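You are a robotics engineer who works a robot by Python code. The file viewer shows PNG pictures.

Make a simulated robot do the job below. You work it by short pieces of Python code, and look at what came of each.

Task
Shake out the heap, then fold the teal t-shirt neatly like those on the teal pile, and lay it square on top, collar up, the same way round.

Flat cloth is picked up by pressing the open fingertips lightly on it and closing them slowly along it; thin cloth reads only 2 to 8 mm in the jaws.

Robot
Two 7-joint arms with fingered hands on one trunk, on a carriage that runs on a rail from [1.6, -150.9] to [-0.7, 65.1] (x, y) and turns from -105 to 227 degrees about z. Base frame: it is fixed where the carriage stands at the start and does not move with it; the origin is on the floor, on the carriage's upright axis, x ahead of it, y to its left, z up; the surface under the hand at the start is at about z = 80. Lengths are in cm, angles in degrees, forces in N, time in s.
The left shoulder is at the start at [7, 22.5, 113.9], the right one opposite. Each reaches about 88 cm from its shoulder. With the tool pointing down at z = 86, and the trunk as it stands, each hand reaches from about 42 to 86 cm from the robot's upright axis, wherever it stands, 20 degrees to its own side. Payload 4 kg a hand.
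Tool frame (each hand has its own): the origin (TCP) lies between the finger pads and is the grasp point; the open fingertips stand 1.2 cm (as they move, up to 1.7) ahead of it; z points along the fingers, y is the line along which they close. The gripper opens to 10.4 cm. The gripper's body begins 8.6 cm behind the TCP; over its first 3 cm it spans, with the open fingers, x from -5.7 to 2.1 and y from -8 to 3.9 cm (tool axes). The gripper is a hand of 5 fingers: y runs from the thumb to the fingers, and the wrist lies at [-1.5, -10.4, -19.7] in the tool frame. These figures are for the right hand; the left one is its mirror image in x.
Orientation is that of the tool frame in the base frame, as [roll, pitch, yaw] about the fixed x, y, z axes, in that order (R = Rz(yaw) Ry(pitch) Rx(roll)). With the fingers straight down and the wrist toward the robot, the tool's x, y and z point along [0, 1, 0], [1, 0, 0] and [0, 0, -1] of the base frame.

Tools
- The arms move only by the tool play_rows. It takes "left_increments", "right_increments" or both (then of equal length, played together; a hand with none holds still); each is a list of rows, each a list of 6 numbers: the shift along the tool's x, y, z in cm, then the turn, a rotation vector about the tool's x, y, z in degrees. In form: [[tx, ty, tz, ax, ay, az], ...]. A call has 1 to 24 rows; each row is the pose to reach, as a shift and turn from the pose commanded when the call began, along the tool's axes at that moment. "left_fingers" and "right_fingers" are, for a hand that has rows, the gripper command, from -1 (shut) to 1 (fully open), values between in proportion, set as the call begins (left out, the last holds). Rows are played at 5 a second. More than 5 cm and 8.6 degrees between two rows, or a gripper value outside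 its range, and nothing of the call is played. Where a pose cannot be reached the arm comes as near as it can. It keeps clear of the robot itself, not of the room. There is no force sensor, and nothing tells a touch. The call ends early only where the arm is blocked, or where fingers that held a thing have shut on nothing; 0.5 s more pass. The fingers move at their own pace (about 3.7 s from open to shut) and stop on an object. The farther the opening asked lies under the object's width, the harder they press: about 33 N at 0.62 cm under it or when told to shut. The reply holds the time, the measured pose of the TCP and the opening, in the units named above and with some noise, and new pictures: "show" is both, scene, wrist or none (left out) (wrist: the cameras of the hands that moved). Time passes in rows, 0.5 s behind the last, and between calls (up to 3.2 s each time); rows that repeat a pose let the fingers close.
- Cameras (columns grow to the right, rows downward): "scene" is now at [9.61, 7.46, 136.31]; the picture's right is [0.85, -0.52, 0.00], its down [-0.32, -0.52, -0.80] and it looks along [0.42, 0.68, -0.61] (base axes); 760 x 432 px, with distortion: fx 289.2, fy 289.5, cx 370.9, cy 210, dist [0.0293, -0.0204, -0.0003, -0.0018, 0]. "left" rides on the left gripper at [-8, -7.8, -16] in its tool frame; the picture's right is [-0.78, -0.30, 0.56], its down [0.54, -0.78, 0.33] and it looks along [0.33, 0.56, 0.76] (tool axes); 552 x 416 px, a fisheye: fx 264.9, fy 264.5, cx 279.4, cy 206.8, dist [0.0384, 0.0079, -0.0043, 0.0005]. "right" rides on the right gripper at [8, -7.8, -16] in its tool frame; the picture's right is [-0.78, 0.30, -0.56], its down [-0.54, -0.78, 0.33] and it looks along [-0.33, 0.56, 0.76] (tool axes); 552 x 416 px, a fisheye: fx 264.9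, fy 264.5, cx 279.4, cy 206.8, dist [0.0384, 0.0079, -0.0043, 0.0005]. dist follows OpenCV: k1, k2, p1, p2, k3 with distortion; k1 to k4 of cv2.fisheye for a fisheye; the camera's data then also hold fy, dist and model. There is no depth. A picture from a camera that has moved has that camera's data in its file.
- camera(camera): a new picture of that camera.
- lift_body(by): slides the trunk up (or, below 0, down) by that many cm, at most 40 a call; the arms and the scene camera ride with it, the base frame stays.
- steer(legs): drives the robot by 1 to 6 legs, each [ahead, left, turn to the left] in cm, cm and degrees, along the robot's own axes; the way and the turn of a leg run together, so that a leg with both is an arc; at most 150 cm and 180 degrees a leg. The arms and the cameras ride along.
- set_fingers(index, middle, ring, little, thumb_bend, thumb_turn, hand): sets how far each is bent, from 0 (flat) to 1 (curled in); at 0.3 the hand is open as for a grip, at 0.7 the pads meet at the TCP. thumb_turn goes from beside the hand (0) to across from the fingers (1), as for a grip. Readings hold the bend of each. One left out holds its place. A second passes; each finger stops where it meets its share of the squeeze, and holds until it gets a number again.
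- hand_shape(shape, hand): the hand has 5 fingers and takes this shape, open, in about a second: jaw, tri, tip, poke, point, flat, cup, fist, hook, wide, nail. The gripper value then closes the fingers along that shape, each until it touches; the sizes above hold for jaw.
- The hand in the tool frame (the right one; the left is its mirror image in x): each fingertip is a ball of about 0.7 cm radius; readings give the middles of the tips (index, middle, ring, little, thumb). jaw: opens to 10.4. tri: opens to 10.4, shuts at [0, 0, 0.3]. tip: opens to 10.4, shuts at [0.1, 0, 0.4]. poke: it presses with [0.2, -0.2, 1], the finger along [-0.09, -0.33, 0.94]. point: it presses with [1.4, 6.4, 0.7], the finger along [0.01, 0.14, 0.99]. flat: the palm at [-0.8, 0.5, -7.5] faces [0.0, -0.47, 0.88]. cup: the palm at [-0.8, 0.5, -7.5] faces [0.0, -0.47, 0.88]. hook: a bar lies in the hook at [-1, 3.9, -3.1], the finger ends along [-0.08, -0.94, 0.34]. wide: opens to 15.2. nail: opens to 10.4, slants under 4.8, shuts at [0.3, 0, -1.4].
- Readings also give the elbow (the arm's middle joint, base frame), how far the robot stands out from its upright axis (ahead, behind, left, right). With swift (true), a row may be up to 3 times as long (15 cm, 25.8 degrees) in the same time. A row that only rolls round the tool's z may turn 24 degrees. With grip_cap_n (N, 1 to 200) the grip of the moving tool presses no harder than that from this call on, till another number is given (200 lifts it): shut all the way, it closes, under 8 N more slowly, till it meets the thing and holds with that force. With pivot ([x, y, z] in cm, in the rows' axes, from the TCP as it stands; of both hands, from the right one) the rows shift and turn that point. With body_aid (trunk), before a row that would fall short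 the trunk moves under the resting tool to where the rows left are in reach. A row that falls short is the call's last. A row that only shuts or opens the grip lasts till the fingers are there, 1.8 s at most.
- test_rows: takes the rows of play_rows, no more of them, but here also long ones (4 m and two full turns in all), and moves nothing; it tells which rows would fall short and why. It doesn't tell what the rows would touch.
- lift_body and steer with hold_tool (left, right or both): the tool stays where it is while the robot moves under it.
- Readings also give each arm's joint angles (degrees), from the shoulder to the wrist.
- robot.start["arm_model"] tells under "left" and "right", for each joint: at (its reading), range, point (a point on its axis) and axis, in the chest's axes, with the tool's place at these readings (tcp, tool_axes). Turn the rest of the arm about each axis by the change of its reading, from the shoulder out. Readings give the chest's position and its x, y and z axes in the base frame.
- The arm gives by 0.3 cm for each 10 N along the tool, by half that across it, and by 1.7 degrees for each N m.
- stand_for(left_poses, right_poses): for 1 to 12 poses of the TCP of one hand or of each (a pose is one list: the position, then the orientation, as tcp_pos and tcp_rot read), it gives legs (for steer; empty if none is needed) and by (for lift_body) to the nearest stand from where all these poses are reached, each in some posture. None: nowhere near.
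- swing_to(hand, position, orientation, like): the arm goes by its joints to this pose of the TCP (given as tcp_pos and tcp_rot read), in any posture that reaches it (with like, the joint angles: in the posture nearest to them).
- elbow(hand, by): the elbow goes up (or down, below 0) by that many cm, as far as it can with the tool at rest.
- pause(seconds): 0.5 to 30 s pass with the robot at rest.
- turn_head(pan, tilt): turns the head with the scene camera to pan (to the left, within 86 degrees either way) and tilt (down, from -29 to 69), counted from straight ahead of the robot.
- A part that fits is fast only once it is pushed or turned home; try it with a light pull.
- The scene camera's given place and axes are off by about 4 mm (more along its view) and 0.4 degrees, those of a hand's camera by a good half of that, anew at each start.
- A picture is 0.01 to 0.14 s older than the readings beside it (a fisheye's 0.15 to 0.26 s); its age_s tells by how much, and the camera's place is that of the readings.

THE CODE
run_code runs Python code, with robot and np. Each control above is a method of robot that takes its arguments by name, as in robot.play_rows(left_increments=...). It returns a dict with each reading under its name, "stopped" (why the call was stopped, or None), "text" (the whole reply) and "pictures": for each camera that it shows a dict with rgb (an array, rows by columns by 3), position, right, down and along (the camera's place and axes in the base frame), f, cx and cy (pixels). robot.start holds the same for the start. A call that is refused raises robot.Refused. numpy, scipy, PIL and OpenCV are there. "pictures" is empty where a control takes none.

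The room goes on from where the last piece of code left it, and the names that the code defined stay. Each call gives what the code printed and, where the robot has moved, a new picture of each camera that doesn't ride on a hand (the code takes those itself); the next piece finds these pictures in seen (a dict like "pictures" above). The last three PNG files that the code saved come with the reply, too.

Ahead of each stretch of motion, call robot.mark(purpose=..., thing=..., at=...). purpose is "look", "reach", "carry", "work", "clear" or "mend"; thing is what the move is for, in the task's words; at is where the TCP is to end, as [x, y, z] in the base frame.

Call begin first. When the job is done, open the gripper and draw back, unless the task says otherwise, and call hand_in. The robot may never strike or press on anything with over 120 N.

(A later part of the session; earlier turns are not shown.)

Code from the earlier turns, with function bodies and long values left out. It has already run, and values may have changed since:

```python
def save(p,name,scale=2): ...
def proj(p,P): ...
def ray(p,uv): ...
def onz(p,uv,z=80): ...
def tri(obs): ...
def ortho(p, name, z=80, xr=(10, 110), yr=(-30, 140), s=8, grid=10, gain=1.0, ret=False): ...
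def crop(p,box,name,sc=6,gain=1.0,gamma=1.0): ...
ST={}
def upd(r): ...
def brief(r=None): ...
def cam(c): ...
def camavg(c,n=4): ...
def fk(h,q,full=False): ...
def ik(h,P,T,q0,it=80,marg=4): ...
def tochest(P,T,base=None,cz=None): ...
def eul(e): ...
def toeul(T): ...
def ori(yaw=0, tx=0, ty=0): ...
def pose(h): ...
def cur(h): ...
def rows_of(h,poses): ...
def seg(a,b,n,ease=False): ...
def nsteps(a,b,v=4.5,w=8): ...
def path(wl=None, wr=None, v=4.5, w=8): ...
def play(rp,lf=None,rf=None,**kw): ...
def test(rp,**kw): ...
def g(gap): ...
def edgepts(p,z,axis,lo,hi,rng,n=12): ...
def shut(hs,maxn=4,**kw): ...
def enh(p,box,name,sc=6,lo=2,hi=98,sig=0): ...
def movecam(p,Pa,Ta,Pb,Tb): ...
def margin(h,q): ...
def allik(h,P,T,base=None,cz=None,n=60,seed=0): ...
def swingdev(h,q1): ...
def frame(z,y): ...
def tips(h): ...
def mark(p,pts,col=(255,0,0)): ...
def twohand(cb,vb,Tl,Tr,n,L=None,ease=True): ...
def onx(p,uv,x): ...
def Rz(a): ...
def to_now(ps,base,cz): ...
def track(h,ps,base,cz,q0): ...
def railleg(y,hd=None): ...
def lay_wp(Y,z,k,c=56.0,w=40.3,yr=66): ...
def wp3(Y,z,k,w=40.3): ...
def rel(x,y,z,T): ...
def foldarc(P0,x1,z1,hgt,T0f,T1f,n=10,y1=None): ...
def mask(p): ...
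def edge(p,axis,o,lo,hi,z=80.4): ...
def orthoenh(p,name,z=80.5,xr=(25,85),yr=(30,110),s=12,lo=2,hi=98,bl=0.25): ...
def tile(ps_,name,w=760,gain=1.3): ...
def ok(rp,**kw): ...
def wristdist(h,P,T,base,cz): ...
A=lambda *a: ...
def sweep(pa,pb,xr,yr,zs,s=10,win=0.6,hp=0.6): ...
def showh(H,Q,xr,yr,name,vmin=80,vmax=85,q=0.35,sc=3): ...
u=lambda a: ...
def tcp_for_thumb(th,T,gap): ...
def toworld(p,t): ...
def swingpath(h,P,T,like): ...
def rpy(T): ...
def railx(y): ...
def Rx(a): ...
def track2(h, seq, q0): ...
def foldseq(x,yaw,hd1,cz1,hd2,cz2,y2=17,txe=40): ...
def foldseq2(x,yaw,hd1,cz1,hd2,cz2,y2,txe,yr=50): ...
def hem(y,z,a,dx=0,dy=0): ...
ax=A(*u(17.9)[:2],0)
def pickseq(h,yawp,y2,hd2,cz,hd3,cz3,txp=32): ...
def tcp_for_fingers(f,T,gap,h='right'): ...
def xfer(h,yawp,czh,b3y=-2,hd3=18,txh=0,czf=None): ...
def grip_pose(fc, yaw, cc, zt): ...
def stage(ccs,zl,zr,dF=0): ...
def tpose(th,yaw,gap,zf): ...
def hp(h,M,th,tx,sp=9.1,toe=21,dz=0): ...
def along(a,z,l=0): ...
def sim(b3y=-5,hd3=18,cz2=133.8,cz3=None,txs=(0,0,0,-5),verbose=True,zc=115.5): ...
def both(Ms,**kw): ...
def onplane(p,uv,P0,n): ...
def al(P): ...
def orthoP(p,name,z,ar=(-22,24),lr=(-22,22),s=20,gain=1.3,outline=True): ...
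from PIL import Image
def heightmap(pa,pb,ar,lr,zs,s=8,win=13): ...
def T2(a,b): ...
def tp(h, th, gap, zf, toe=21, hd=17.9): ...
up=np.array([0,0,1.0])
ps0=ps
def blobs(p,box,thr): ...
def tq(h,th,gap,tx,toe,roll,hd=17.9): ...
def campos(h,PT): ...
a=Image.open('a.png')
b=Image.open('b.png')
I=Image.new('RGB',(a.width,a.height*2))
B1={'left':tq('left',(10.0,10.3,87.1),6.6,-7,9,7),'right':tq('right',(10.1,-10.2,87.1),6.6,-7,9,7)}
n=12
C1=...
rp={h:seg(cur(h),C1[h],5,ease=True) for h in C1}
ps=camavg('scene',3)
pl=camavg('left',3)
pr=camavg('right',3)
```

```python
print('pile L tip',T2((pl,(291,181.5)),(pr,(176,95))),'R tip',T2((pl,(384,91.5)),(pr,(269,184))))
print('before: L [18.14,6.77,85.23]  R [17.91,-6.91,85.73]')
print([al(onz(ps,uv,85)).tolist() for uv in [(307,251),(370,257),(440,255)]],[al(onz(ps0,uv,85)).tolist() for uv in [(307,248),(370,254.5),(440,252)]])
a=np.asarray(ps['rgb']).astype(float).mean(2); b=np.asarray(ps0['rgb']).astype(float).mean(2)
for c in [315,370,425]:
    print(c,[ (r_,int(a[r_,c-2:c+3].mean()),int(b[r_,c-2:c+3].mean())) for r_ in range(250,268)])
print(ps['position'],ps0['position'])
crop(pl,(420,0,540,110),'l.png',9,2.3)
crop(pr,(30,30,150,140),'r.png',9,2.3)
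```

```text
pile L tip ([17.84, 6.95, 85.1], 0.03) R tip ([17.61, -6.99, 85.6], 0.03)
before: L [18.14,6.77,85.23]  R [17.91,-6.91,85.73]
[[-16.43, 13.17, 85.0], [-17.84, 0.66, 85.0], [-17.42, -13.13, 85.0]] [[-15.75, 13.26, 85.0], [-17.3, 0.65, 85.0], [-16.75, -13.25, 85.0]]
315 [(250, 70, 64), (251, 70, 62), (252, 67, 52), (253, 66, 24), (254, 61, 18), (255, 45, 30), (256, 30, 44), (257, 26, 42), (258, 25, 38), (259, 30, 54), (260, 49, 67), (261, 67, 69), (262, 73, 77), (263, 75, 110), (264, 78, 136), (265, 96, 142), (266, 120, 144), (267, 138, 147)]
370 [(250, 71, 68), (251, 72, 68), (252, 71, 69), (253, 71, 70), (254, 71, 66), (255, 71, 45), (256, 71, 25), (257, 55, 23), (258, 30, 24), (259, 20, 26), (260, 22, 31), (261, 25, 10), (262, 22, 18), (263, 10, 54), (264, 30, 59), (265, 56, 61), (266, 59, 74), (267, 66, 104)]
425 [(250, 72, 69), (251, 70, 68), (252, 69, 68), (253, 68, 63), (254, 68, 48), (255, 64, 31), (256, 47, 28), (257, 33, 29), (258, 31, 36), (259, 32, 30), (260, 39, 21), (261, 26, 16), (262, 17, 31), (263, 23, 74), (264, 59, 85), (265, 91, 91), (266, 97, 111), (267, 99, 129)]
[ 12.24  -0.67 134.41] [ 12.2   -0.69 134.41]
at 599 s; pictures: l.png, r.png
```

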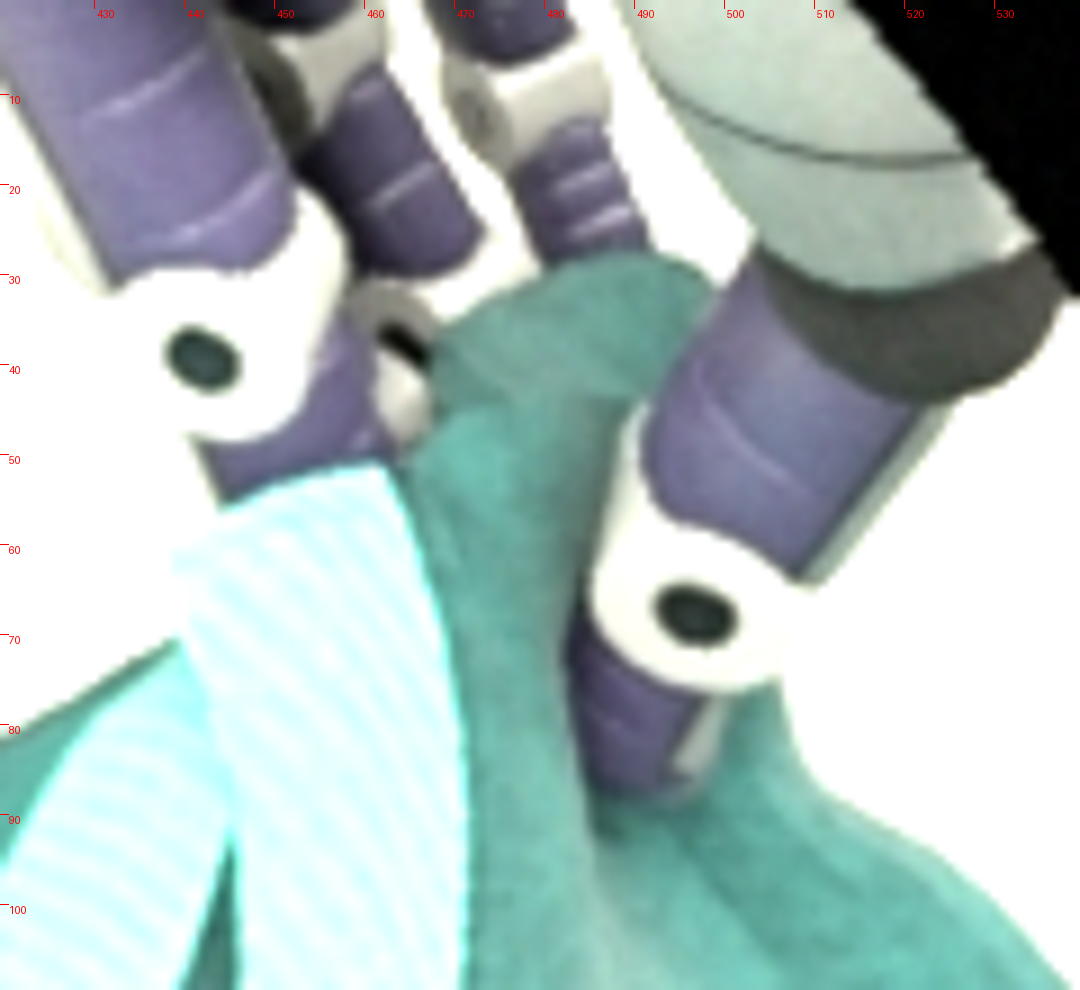

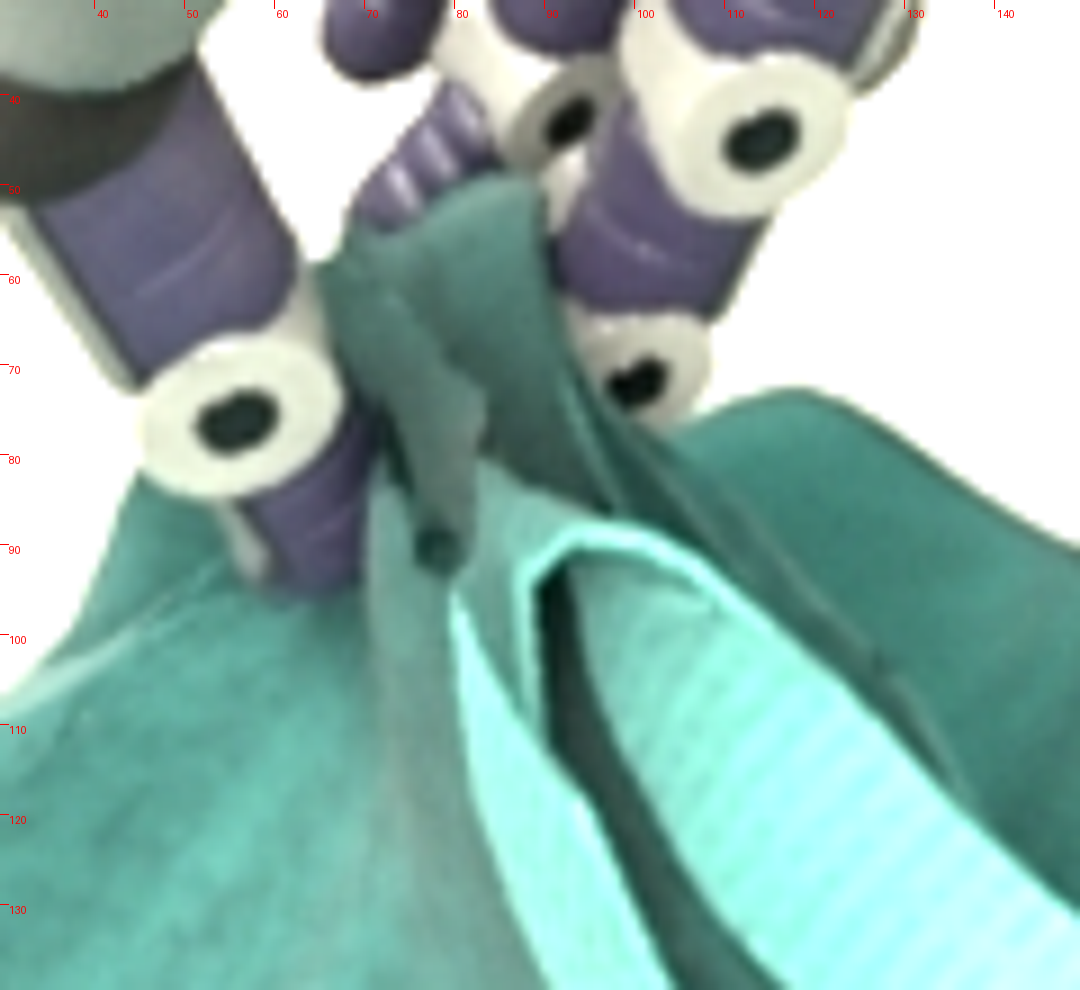

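```python
def hq(h,a,z,tx,sp=10.05,toe=12,roll=4,dl=0,da=0,dz=0,hd=17.9):
    s=1 if h=='left' else -1
    return along(a+s*da/2,z+s*dz/2,s*sp+dl),ori(hd-s*toe,tx,-s*roll)
print(al(cur('left')[0]),al(cur('right')[0]))
robot.mark(purpose='mend',thing='folded teal t-shirt',at=[round(float(x),1) for x in along(-10,114)])
pts=[(9.2,93.2,-12),(8.2,95.2,-12),(6.7,97.6,-11),(5.0,100,-11),(3.7,101.8,-10),(3.0,102.7,-10)]
rp={h:[hq(h,a,z,tx) for a,z,tx in pts] for h in ['left','right']}
print(ok(rp)); play(rp)
brief(); print(np.round(ST['left_fingertips'],2)[[0,1,4]],np.round(ST['right_fingertips'],2)[[0,1,4]])
ps=camavg('scene',3); pl=camavg('left',3); pr=camavg('right',3)
crop(pl,(220,0,552,350),'l.png',3.1,1.7)
crop(pr,(0,0,340,350),'r.png',3.1,1.7)
crop(ps,(270,70,490,280),'s.png',5,1.5)
```

```text
[10.14 10.18 92.15] [ 10.24 -10.08  92.23]
(True, 'every row is in reach')
t 600.4 stopped None base [0.19, -4.87, 17.9] chest [0.04, -4.59, 113.74]
  left [57.05, 23.8, 102.69] [-170.0, 3.9, 95.9] gap 0.0 q [107.2, 30.7, -98.8, 84.4, 89.1, -68.9, 44.5] elb [22.6, 42.8, 122.4]
  right [63.27, 4.7, 102.64] [-170.1, -3.8, 119.8] gap 0.0 q [94.1, 31.7, -79.0, 84.8, 77.1, -80.5, 42.1] elb [47.0, -30.2, 116.2]
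[[-0.71  0.27  0.37]
 [ 1.17  0.12  0.5 ]
 [-0.18 -1.69  0.25]] [[ 0.75  0.48  0.5 ]
 [-1.11  0.41  0.46]
 [ 0.08 -1.44  0.29]]
at 601 s; pictures: scene, l.png, r.png, s.png
```

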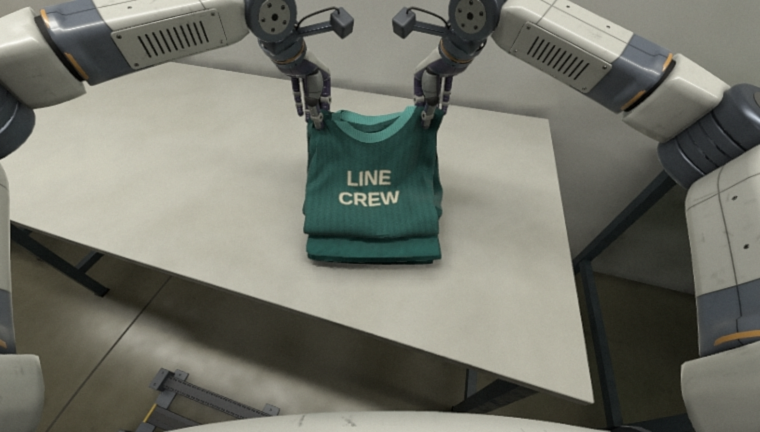

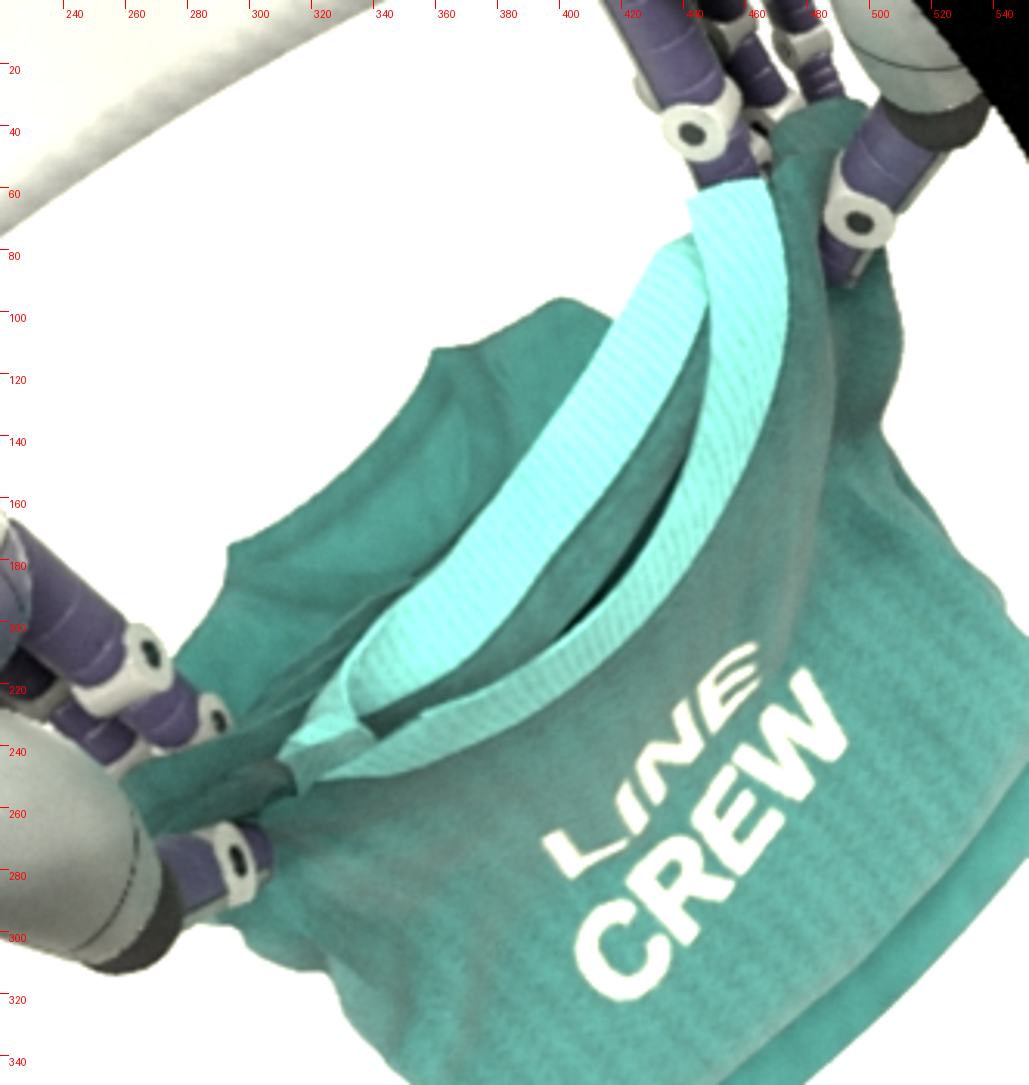

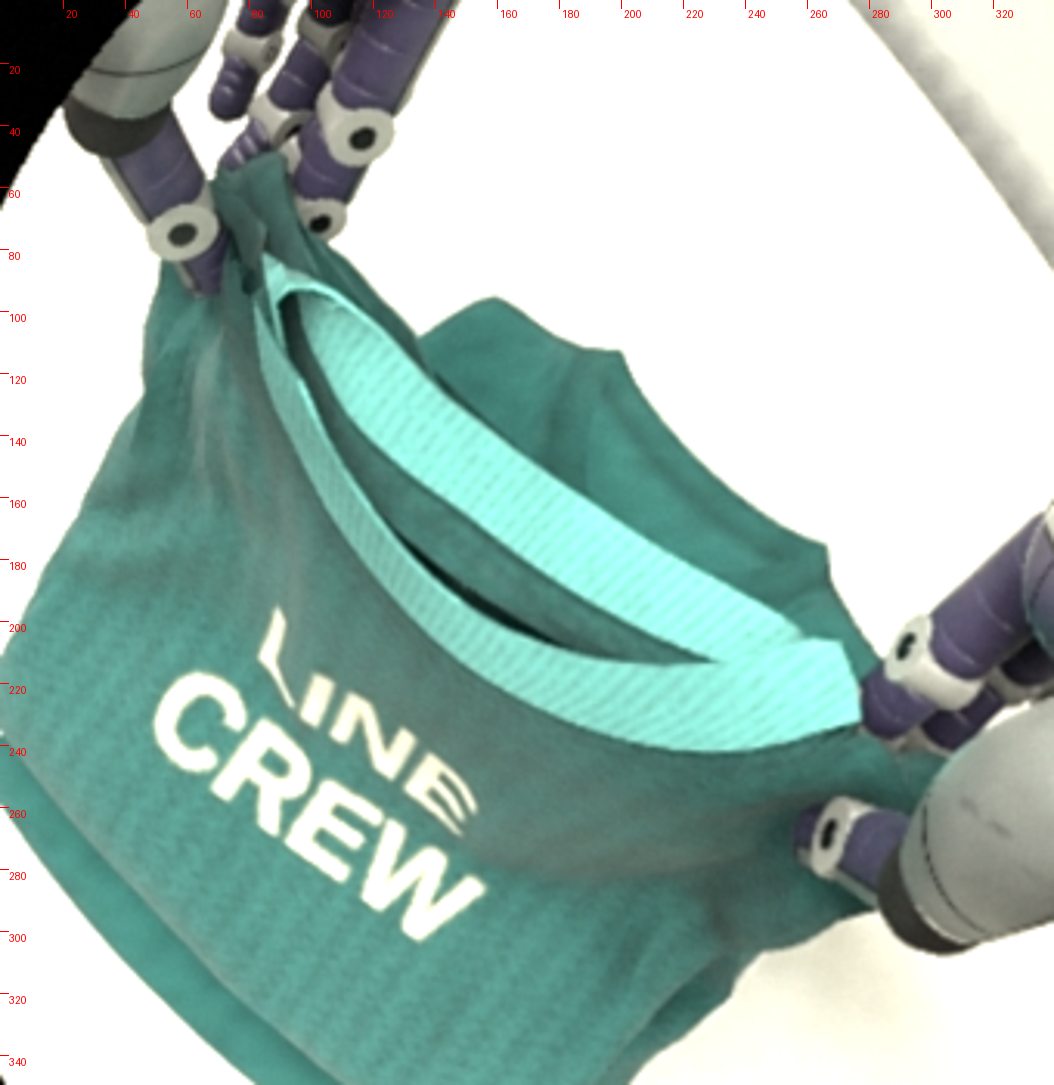

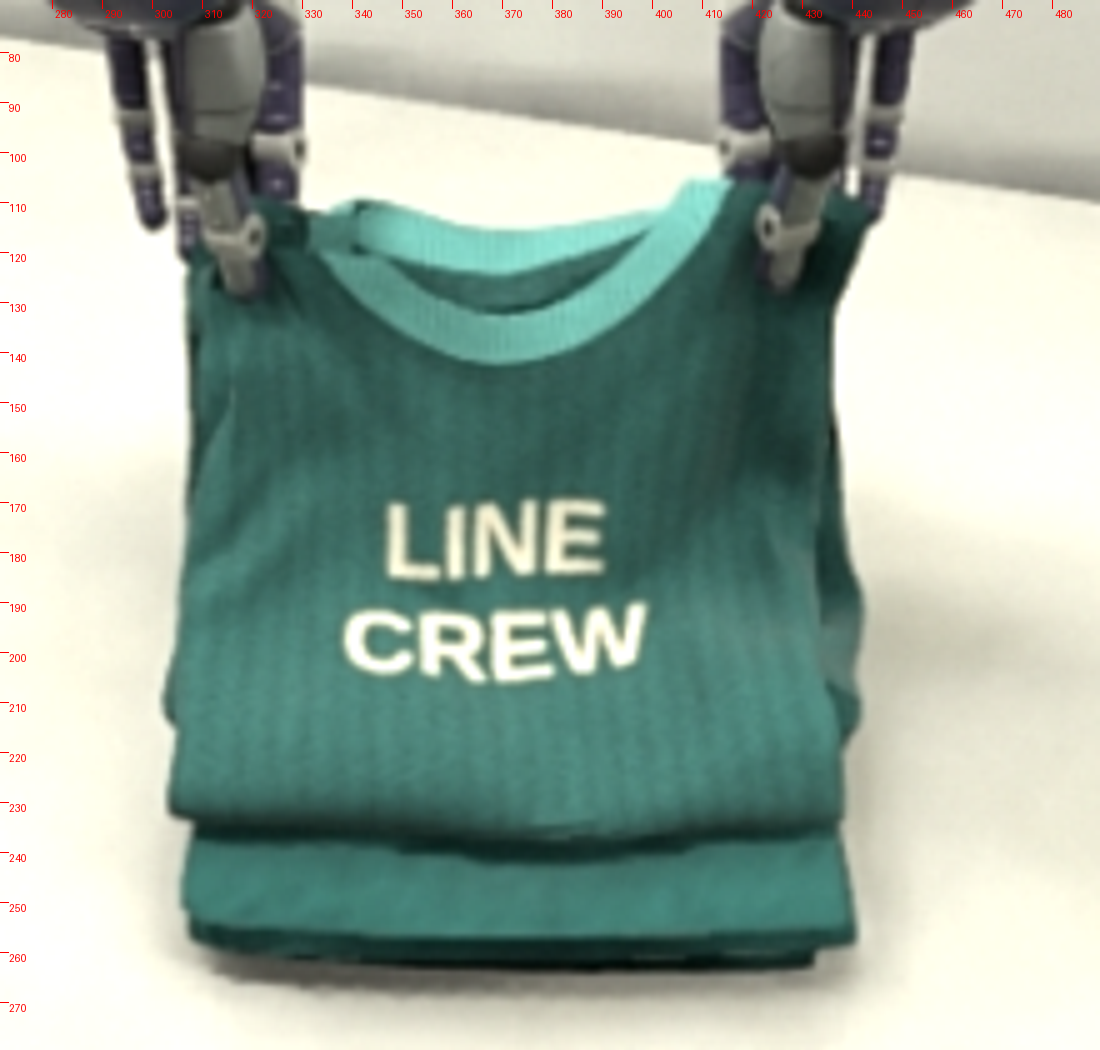

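```python
robot.mark(purpose='mend',thing='folded teal t-shirt',at=[round(float(x),1) for x in along(-19,115)])
pts=[(2.4,103.5),(1.2,105.2),(-0.4,107.3),(-2.2,109.4),(-4.1,111.4),(-6.2,113.1),(-8.4,114.3),(-10.7,115.0),(-12.9,115.3),(-14.9,115.3),(-16.6,115.2),(-17.9,115.1),(-18.7,115),(-19,115)]
rp={h:[hq(h,a,z,-10+4*i/13) for i,(a,z) in enumerate(pts)] for h in ['left','right']}
o=ok(rp); print(o)
if o[0]:
    play(rp)
    brief(); print(np.round(ST['left_fingertips'],2)[[0,1,4]],np.round(ST['right_fingertips'],2)[[0,1,4]])
    ps=camavg('scene',3); pl=camavg('left',3); pr=camavg('right',3)
    crop(pl,(220,0,552,380),'l.png',2.9,1.7)
    crop(pr,(0,0,340,380),'r.png',2.9,1.7)
    crop(ps,(230,70,520,300),'s.png',4.4,1.6)
```

```text
(True, 'every row is in reach')
t 605.0 stopped None base [0.19, -4.87, 17.9] chest [0.02, -4.59, 113.75]
  left [36.08, 17.04, 114.99] [-174.0, 4.2, 96.0] gap 0.0 q [128.2, 44.8, -88.4, 122.6, 100.9, -83.6, 70.0] elb [12.01, 46.6, 129.6]
  right [42.29, -2.05, 114.88] [-174.2, -4.2, 119.9] gap 0.0 q [109.9, 44.0, -67.6, 123.2, 94.2, -97.3, 70.4] elb [43.2, -37.7, 123.2]
[[-0.71  0.27  0.37]
 [ 1.17  0.12  0.5 ]
 [-0.18 -1.69  0.25]] [[ 0.75  0.48  0.5 ]
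 [-1.11  0.41  0.46]
 [ 0.08 -1.44  0.29]]
at 606 s; pictures: scene, l.png, r.png, s.png
```

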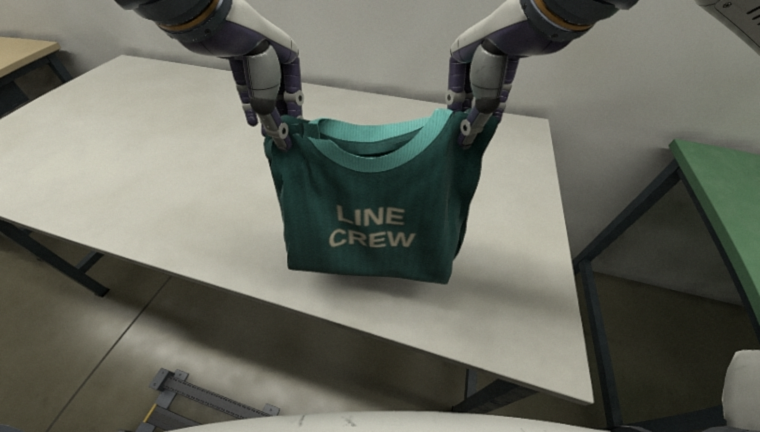

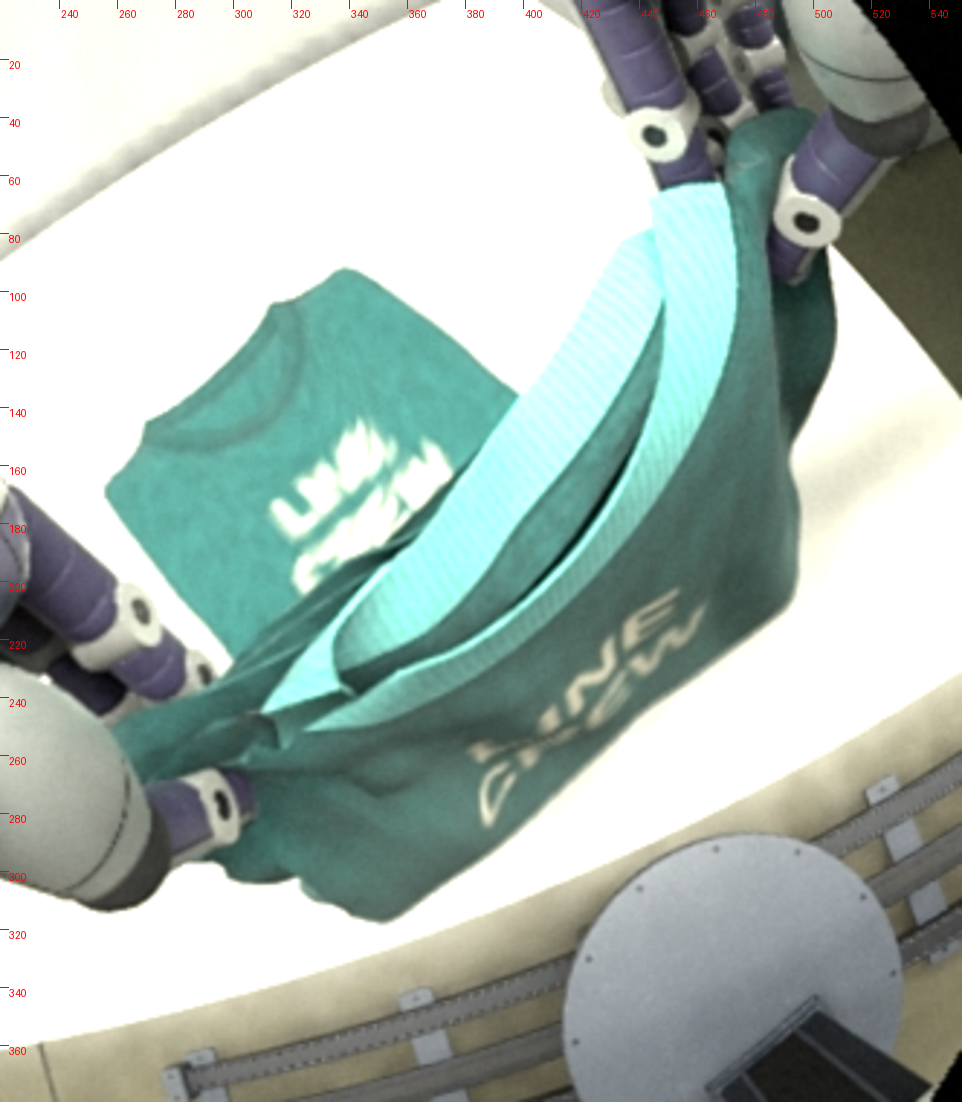

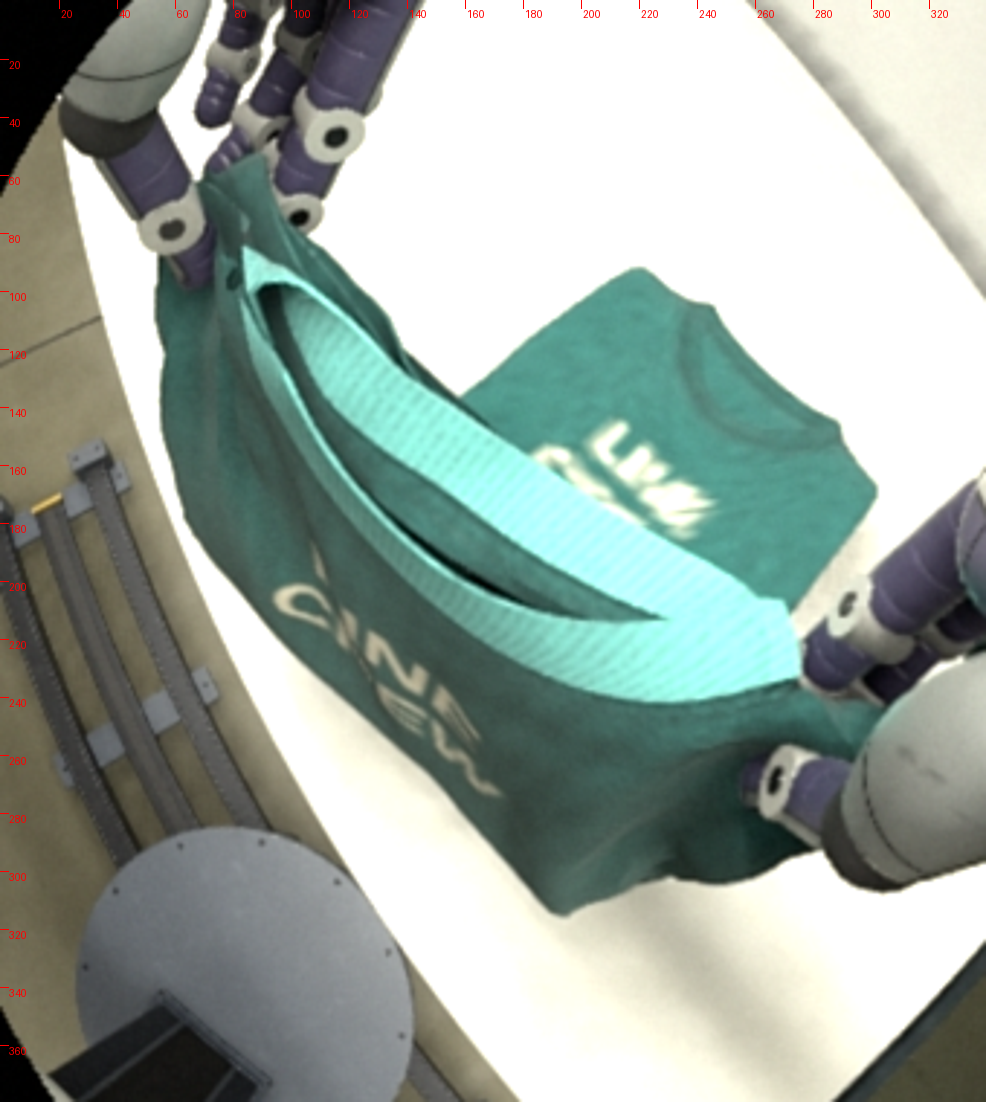

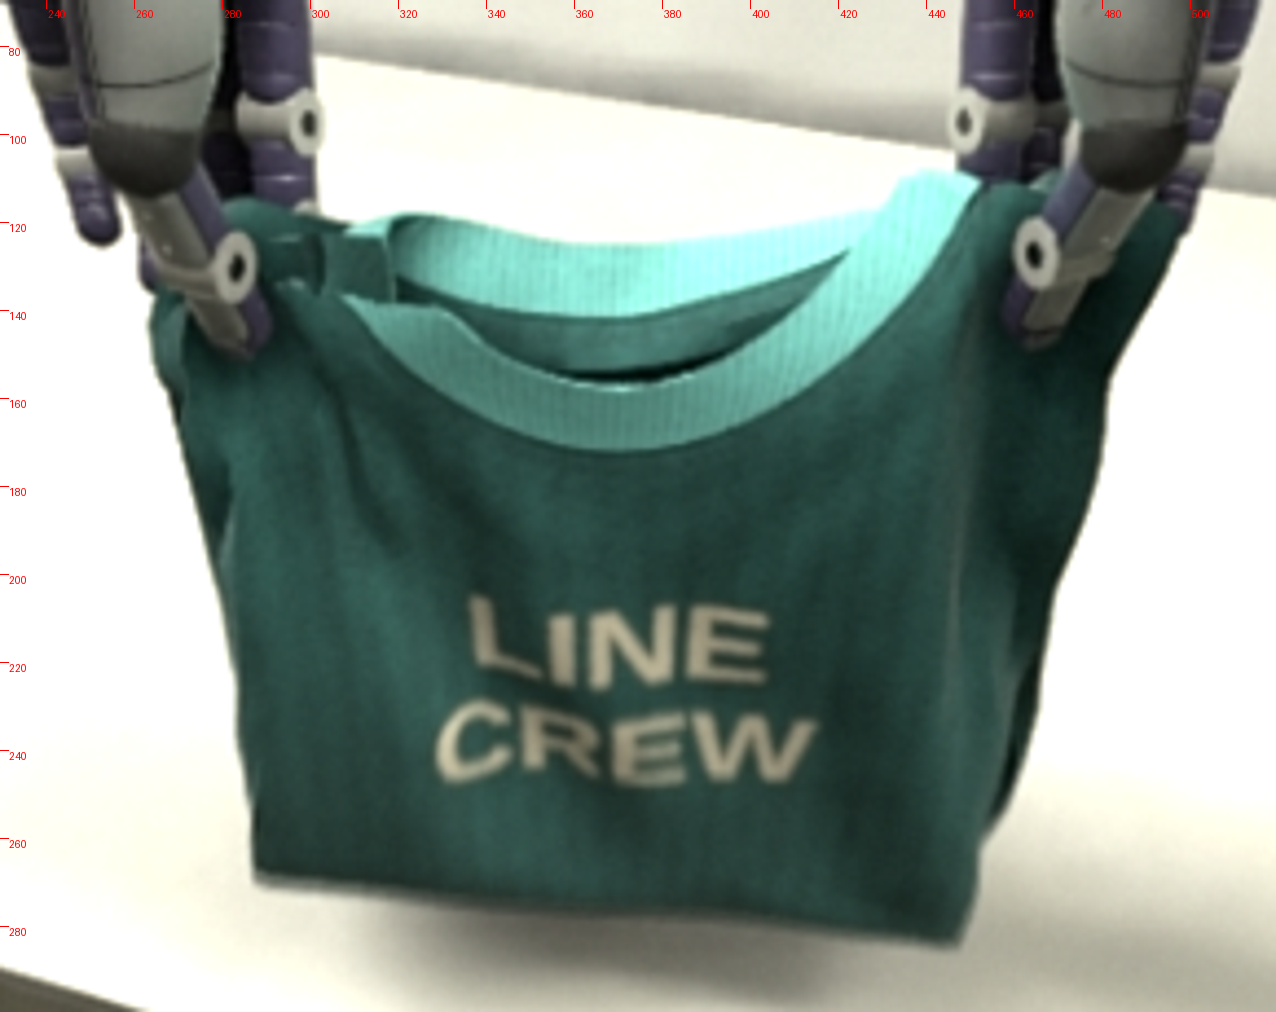

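```python
ps=cam('scene'); pl=cam('left'); pr=cam('right')
crop(pl,(300,170,520,340),'l.png',5,1.7)
crop(pr,(40,150,240,330),'r.png',5,1.7)
crop(ps,(260,220,480,300),'s.png',5.5,1.6)
def T3(o):
    r=tri(o); return al(r[0]).tolist(), float(np.round(r[1].max(),2))
print('L',T3([(pl,(352,317)),(pr,(64,178)),(ps,(288,269))]),T3([(pl,(352,317)),(ps,(288,269))]),T3([(pr,(64,178)),(ps,(288,269))]))
print('R',T3([(pl,(493,207)),(pr,(193,315)),(ps,(447,284))]),T3([(pl,(493,207)),(ps,(447,284))]),T3([(pr,(193,315)),(ps,(447,284))]))
```

```text
L ([-24.23, 14.22, 93.29], 1.24) ([-24.3, 14.0, 92.13], 0.08) ([-23.91, 14.77, 92.5], 1.01)
R ([-25.81, -12.48, 90.27], 0.74) ([-26.46, -12.07, 91.44], 0.46) ([-24.99, -12.77, 87.9], 0.16)
at 606 s; pictures: l.png, r.png, s.png
```

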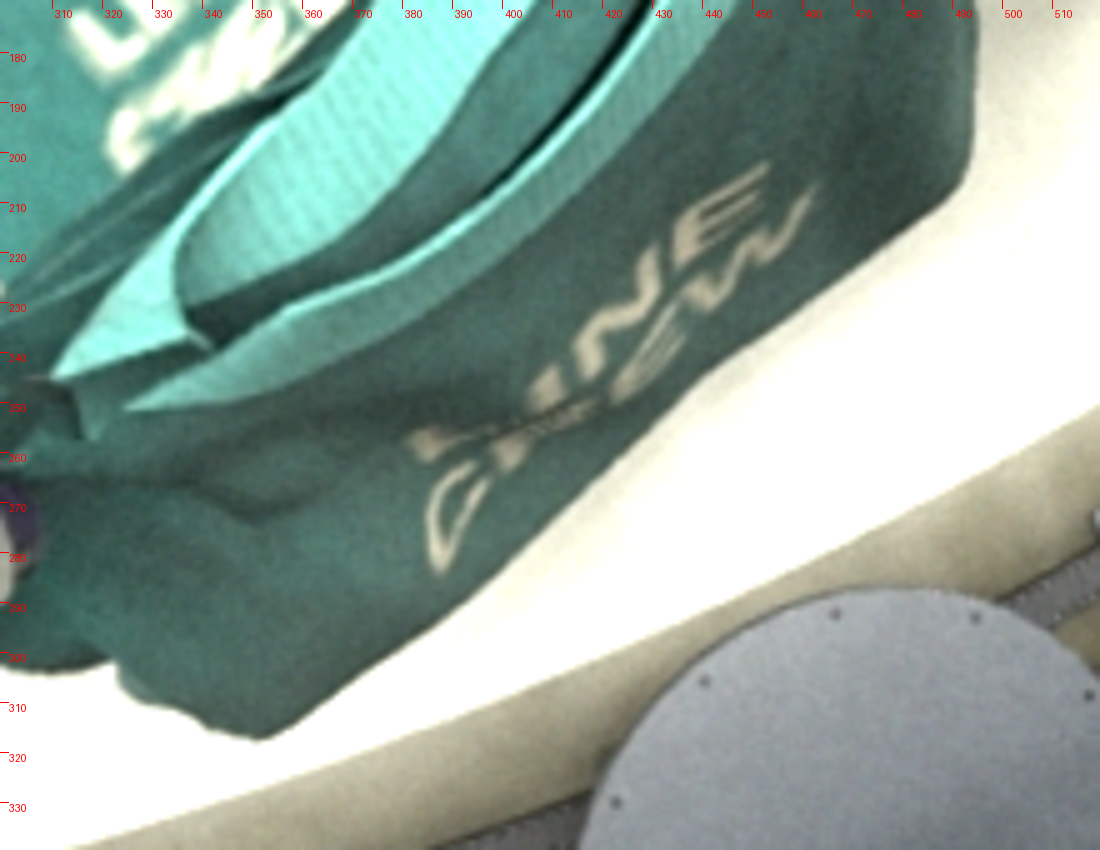

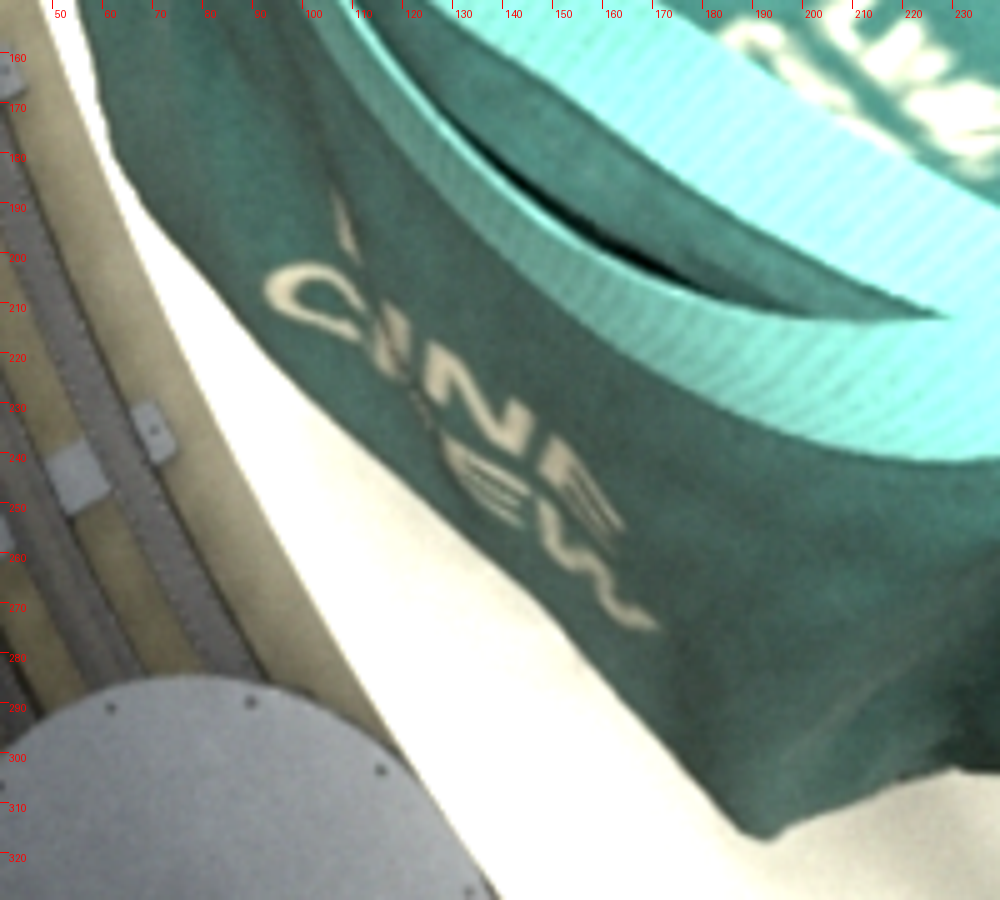

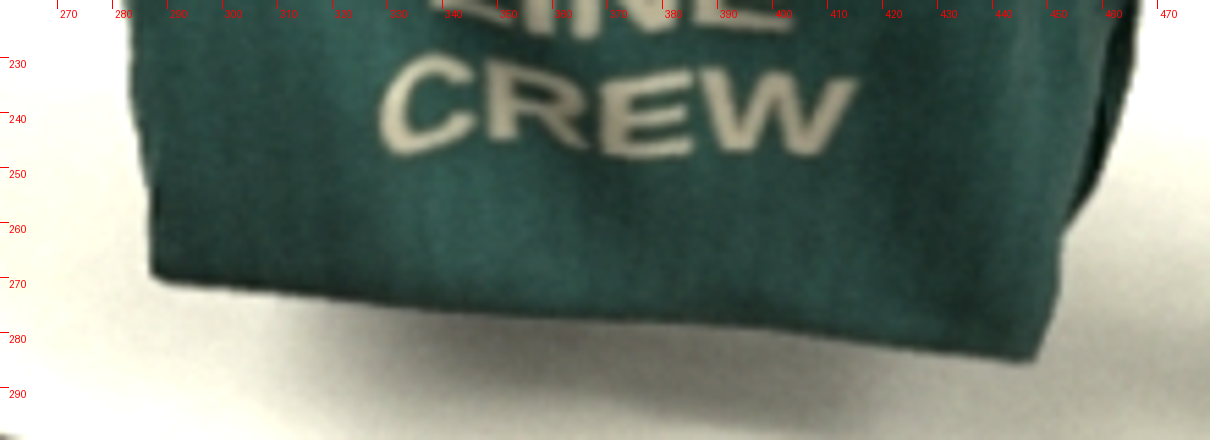

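```python
robot.mark(purpose='carry',thing='folded teal t-shirt',at=[round(float(x),1) for x in along(2.5,101.3)])
pts=[(-19.6,114.6),(-20.5,113.6),(-21.0,112.2),(-20.8,110.9),(-19.8,110.2),(-18.2,109.9),(-16.2,109.8),(-14.1,109.6),(-11.9,109.2),(-9.6,108.6),(-7.3,107.8),(-5.1,106.8),(-3.0,105.6),(-1.1,104.3),(0.5,103.1),(1.7,102.0),(2.3,101.5),(2.5,101.3)]
n=len(pts)
rp={h:[hq(h,a,z,-6-10*max(0,i-3)/(n-4),dl=-0.3*min(1,(i+1)/4),dz=-1.0*min(1,(i+1)/4)*(1-0.4*i/n),da=-0.8*i/n) for i,(a,z) in enumerate(pts)] for h in ['left','right']}
o=ok(rp); print(o)
if o[0]:
    play(rp)
    brief(); print(np.round(ST['left_fingertips'],2)[[0,1,4]],np.round(ST['right_fingertips'],2)[[0,1,4]])
    ps=camavg('scene',3); pl=camavg('left',3); pr=camavg('right',3)
    crop(pl,(220,0,552,416),'l.png',2.6,1.7)
    crop(pr,(0,0,340,416),'r.png',2.6,1.7)
    crop(ps,(270,80,490,290),'s.png',5,1.5)
```

```text
(True, 'every row is in reach')
t 610.3 stopped None base [0.19, -4.87, 17.9] chest [0.02, -4.6, 113.7]
  left [56.27, 23.19, 101.0] [-164.2, 3.9, 96.0] gap 0.0 q [105.8, 28.5, -99.1, 81.2, 92.9, -72.1, 42.2] elb [23.7, 41.9, 121.8]
  right [63.15, 4.41, 101.58] [-164.4, -4.0, 119.8] gap 0.0 q [93.8, 29.5, -79.5, 79.6, 80.9, -83.6, 38.8] elb [47.2, -28.8, 116.1]
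[[-0.71  0.27  0.37]
 [ 1.17  0.12  0.5 ]
 [-0.18 -1.69  0.25]] [[ 0.75  0.48  0.5 ]
 [-1.11  0.23  0.5 ]
 [ 0.08 -1.44  0.29]]
at 611 s; pictures: scene, l.png, r.png, s.png
```

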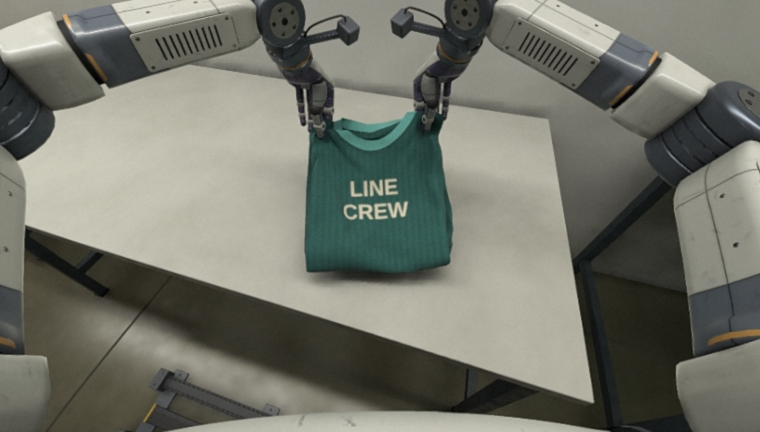

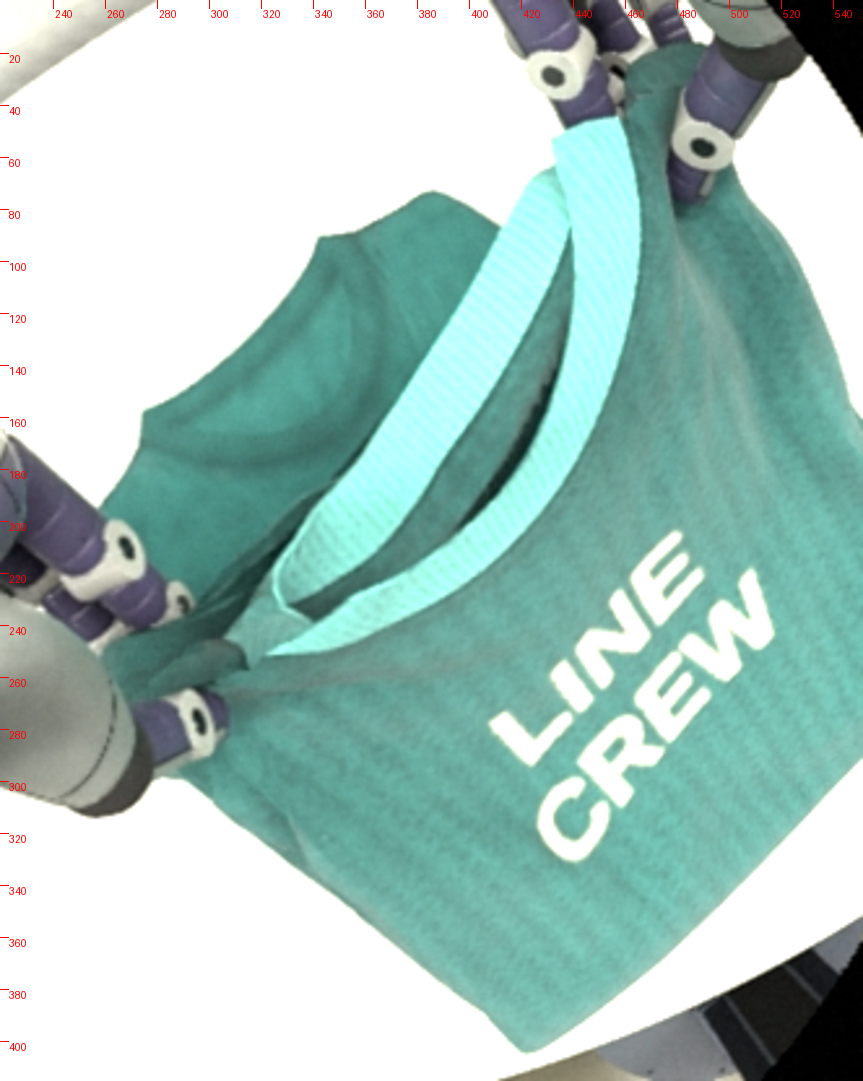

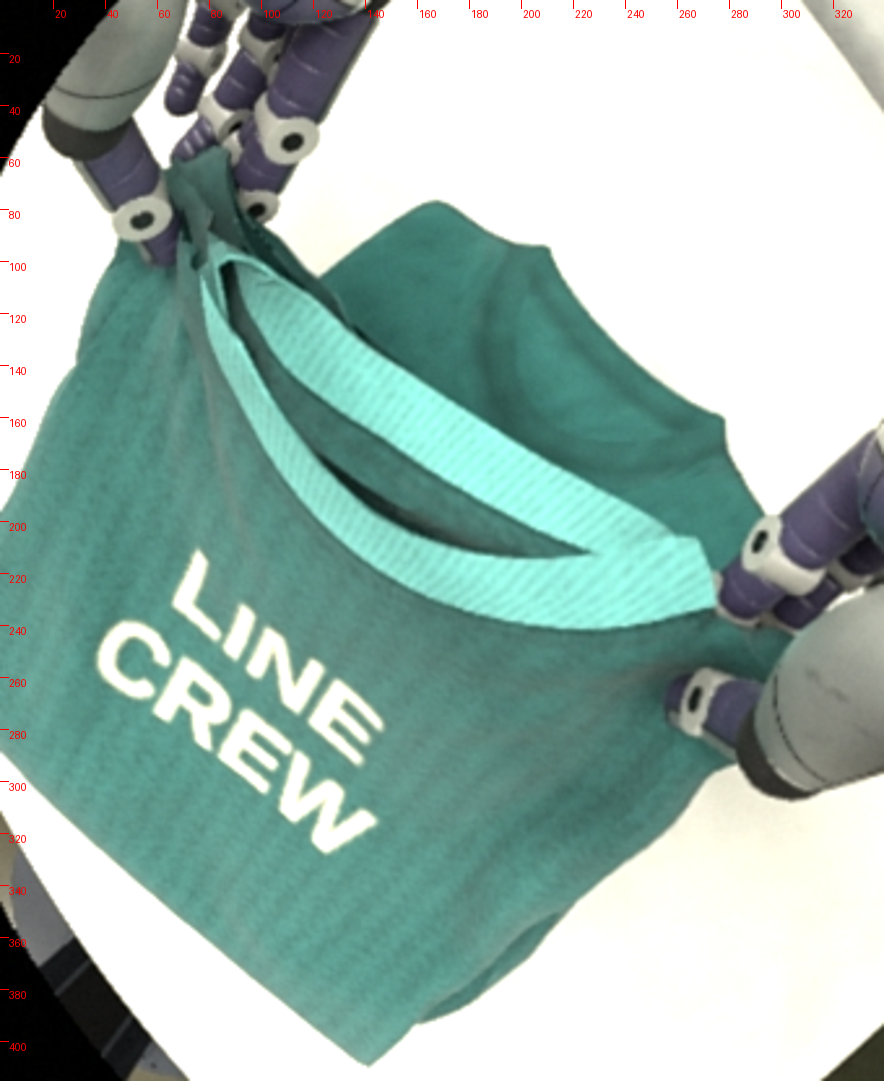

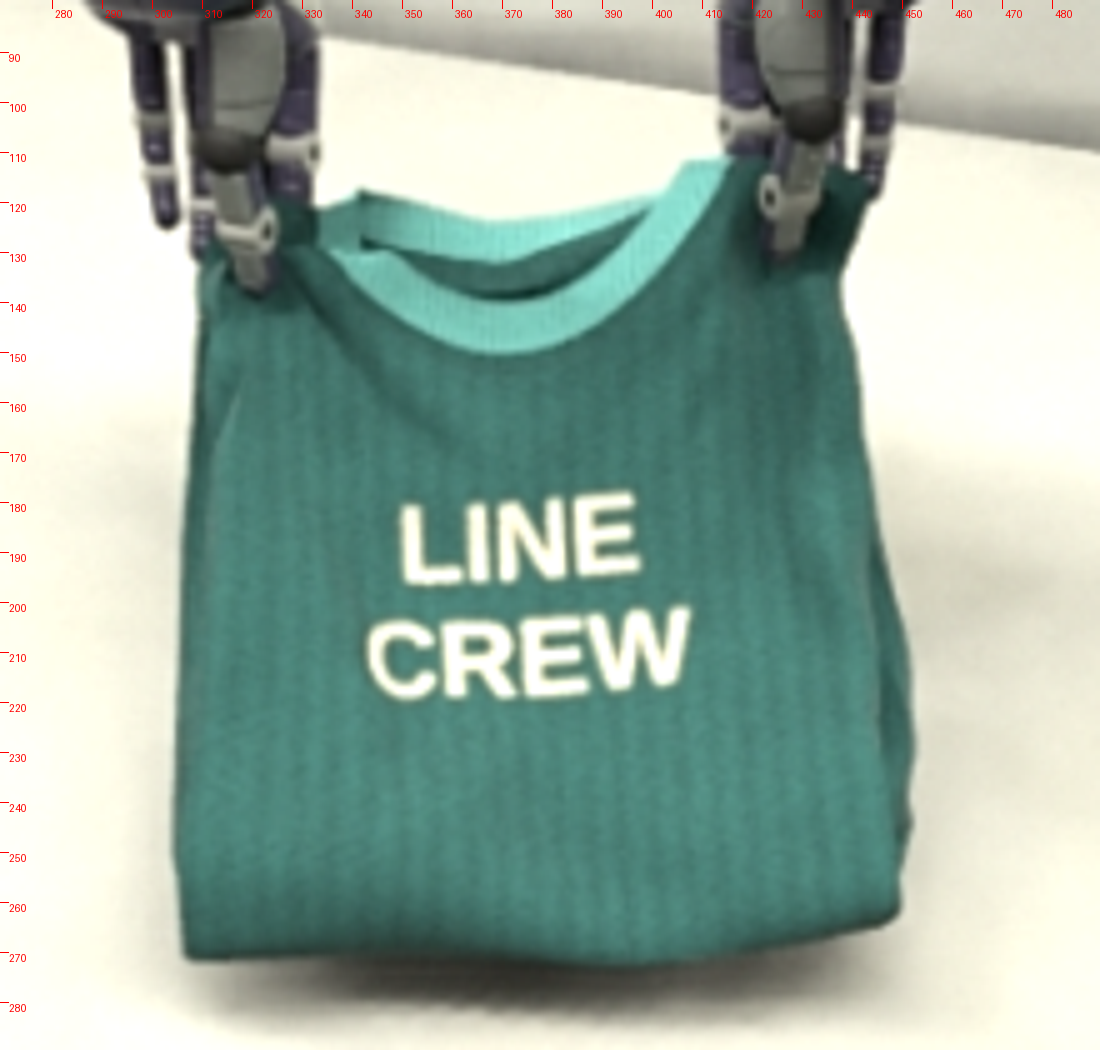

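```python
print('L',T3([(pl,(422,404)),(ps,(307,271))]),'R',T3([(pr,(141,409)),(ps,(449,262))]))
print('pile tips',T2((pl,(275,158)),(pr,(211,94.5))),T2((pl,(342,91)),(pr,(278,160.5))))
bl=blobs(pl,(400,190,552,350),150); br=blobs(pr,(20,200,160,340),150); print(bl,br)
print(al(pose('left')[0]),al(pose('right')[0]))
```

```text
L ([-21.32, 12.73, 85.92], 0.42) R ([-20.32, -14.04, 87.25], 0.13)
pile tips ([17.53, 6.92, 85.51], 0.11) ([17.46, -7.04, 85.68], 0.07)
[(np.float64(474.3), np.float64(223.5), 344), (np.float64(501.2), np.float64(242.7), 553), (np.float64(455.2), np.float64(245.7), 361), (np.float64(476.8), np.float64(268.9), 365), (np.float64(439.5), np.float64(263.9), 137), (np.float64(422.5), np.float64(282.9), 234), (np.float64(457.5), np.float64(290.9), 452), (np.float64(532.8), np.float64(330.3), 1614), (np.float64(439.2), np.float64(316.1), 323)] [(np.float64(74.3), np.float64(228.7), 175), (np.float64(91.6), np.float64(243.1), 99), (np.float64(49.6), np.float64(252.2), 267), (np.float64(109.2), np.float64(257.7), 280), (np.float64(74.3), np.float64(269.1), 368), (np.float64(130.7), np.float64(275.5), 263), (np.float64(96.0), np.float64(286.9), 281), (np.float64(122.9), np.float64(310.6), 442), (np.float64(30.4), np.float64(329.8), 477)]
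[  2.06   9.73 101.  ] [  2.83 -10.26 101.58]
at 611 s; pictures: none, as the robot has not moved
```

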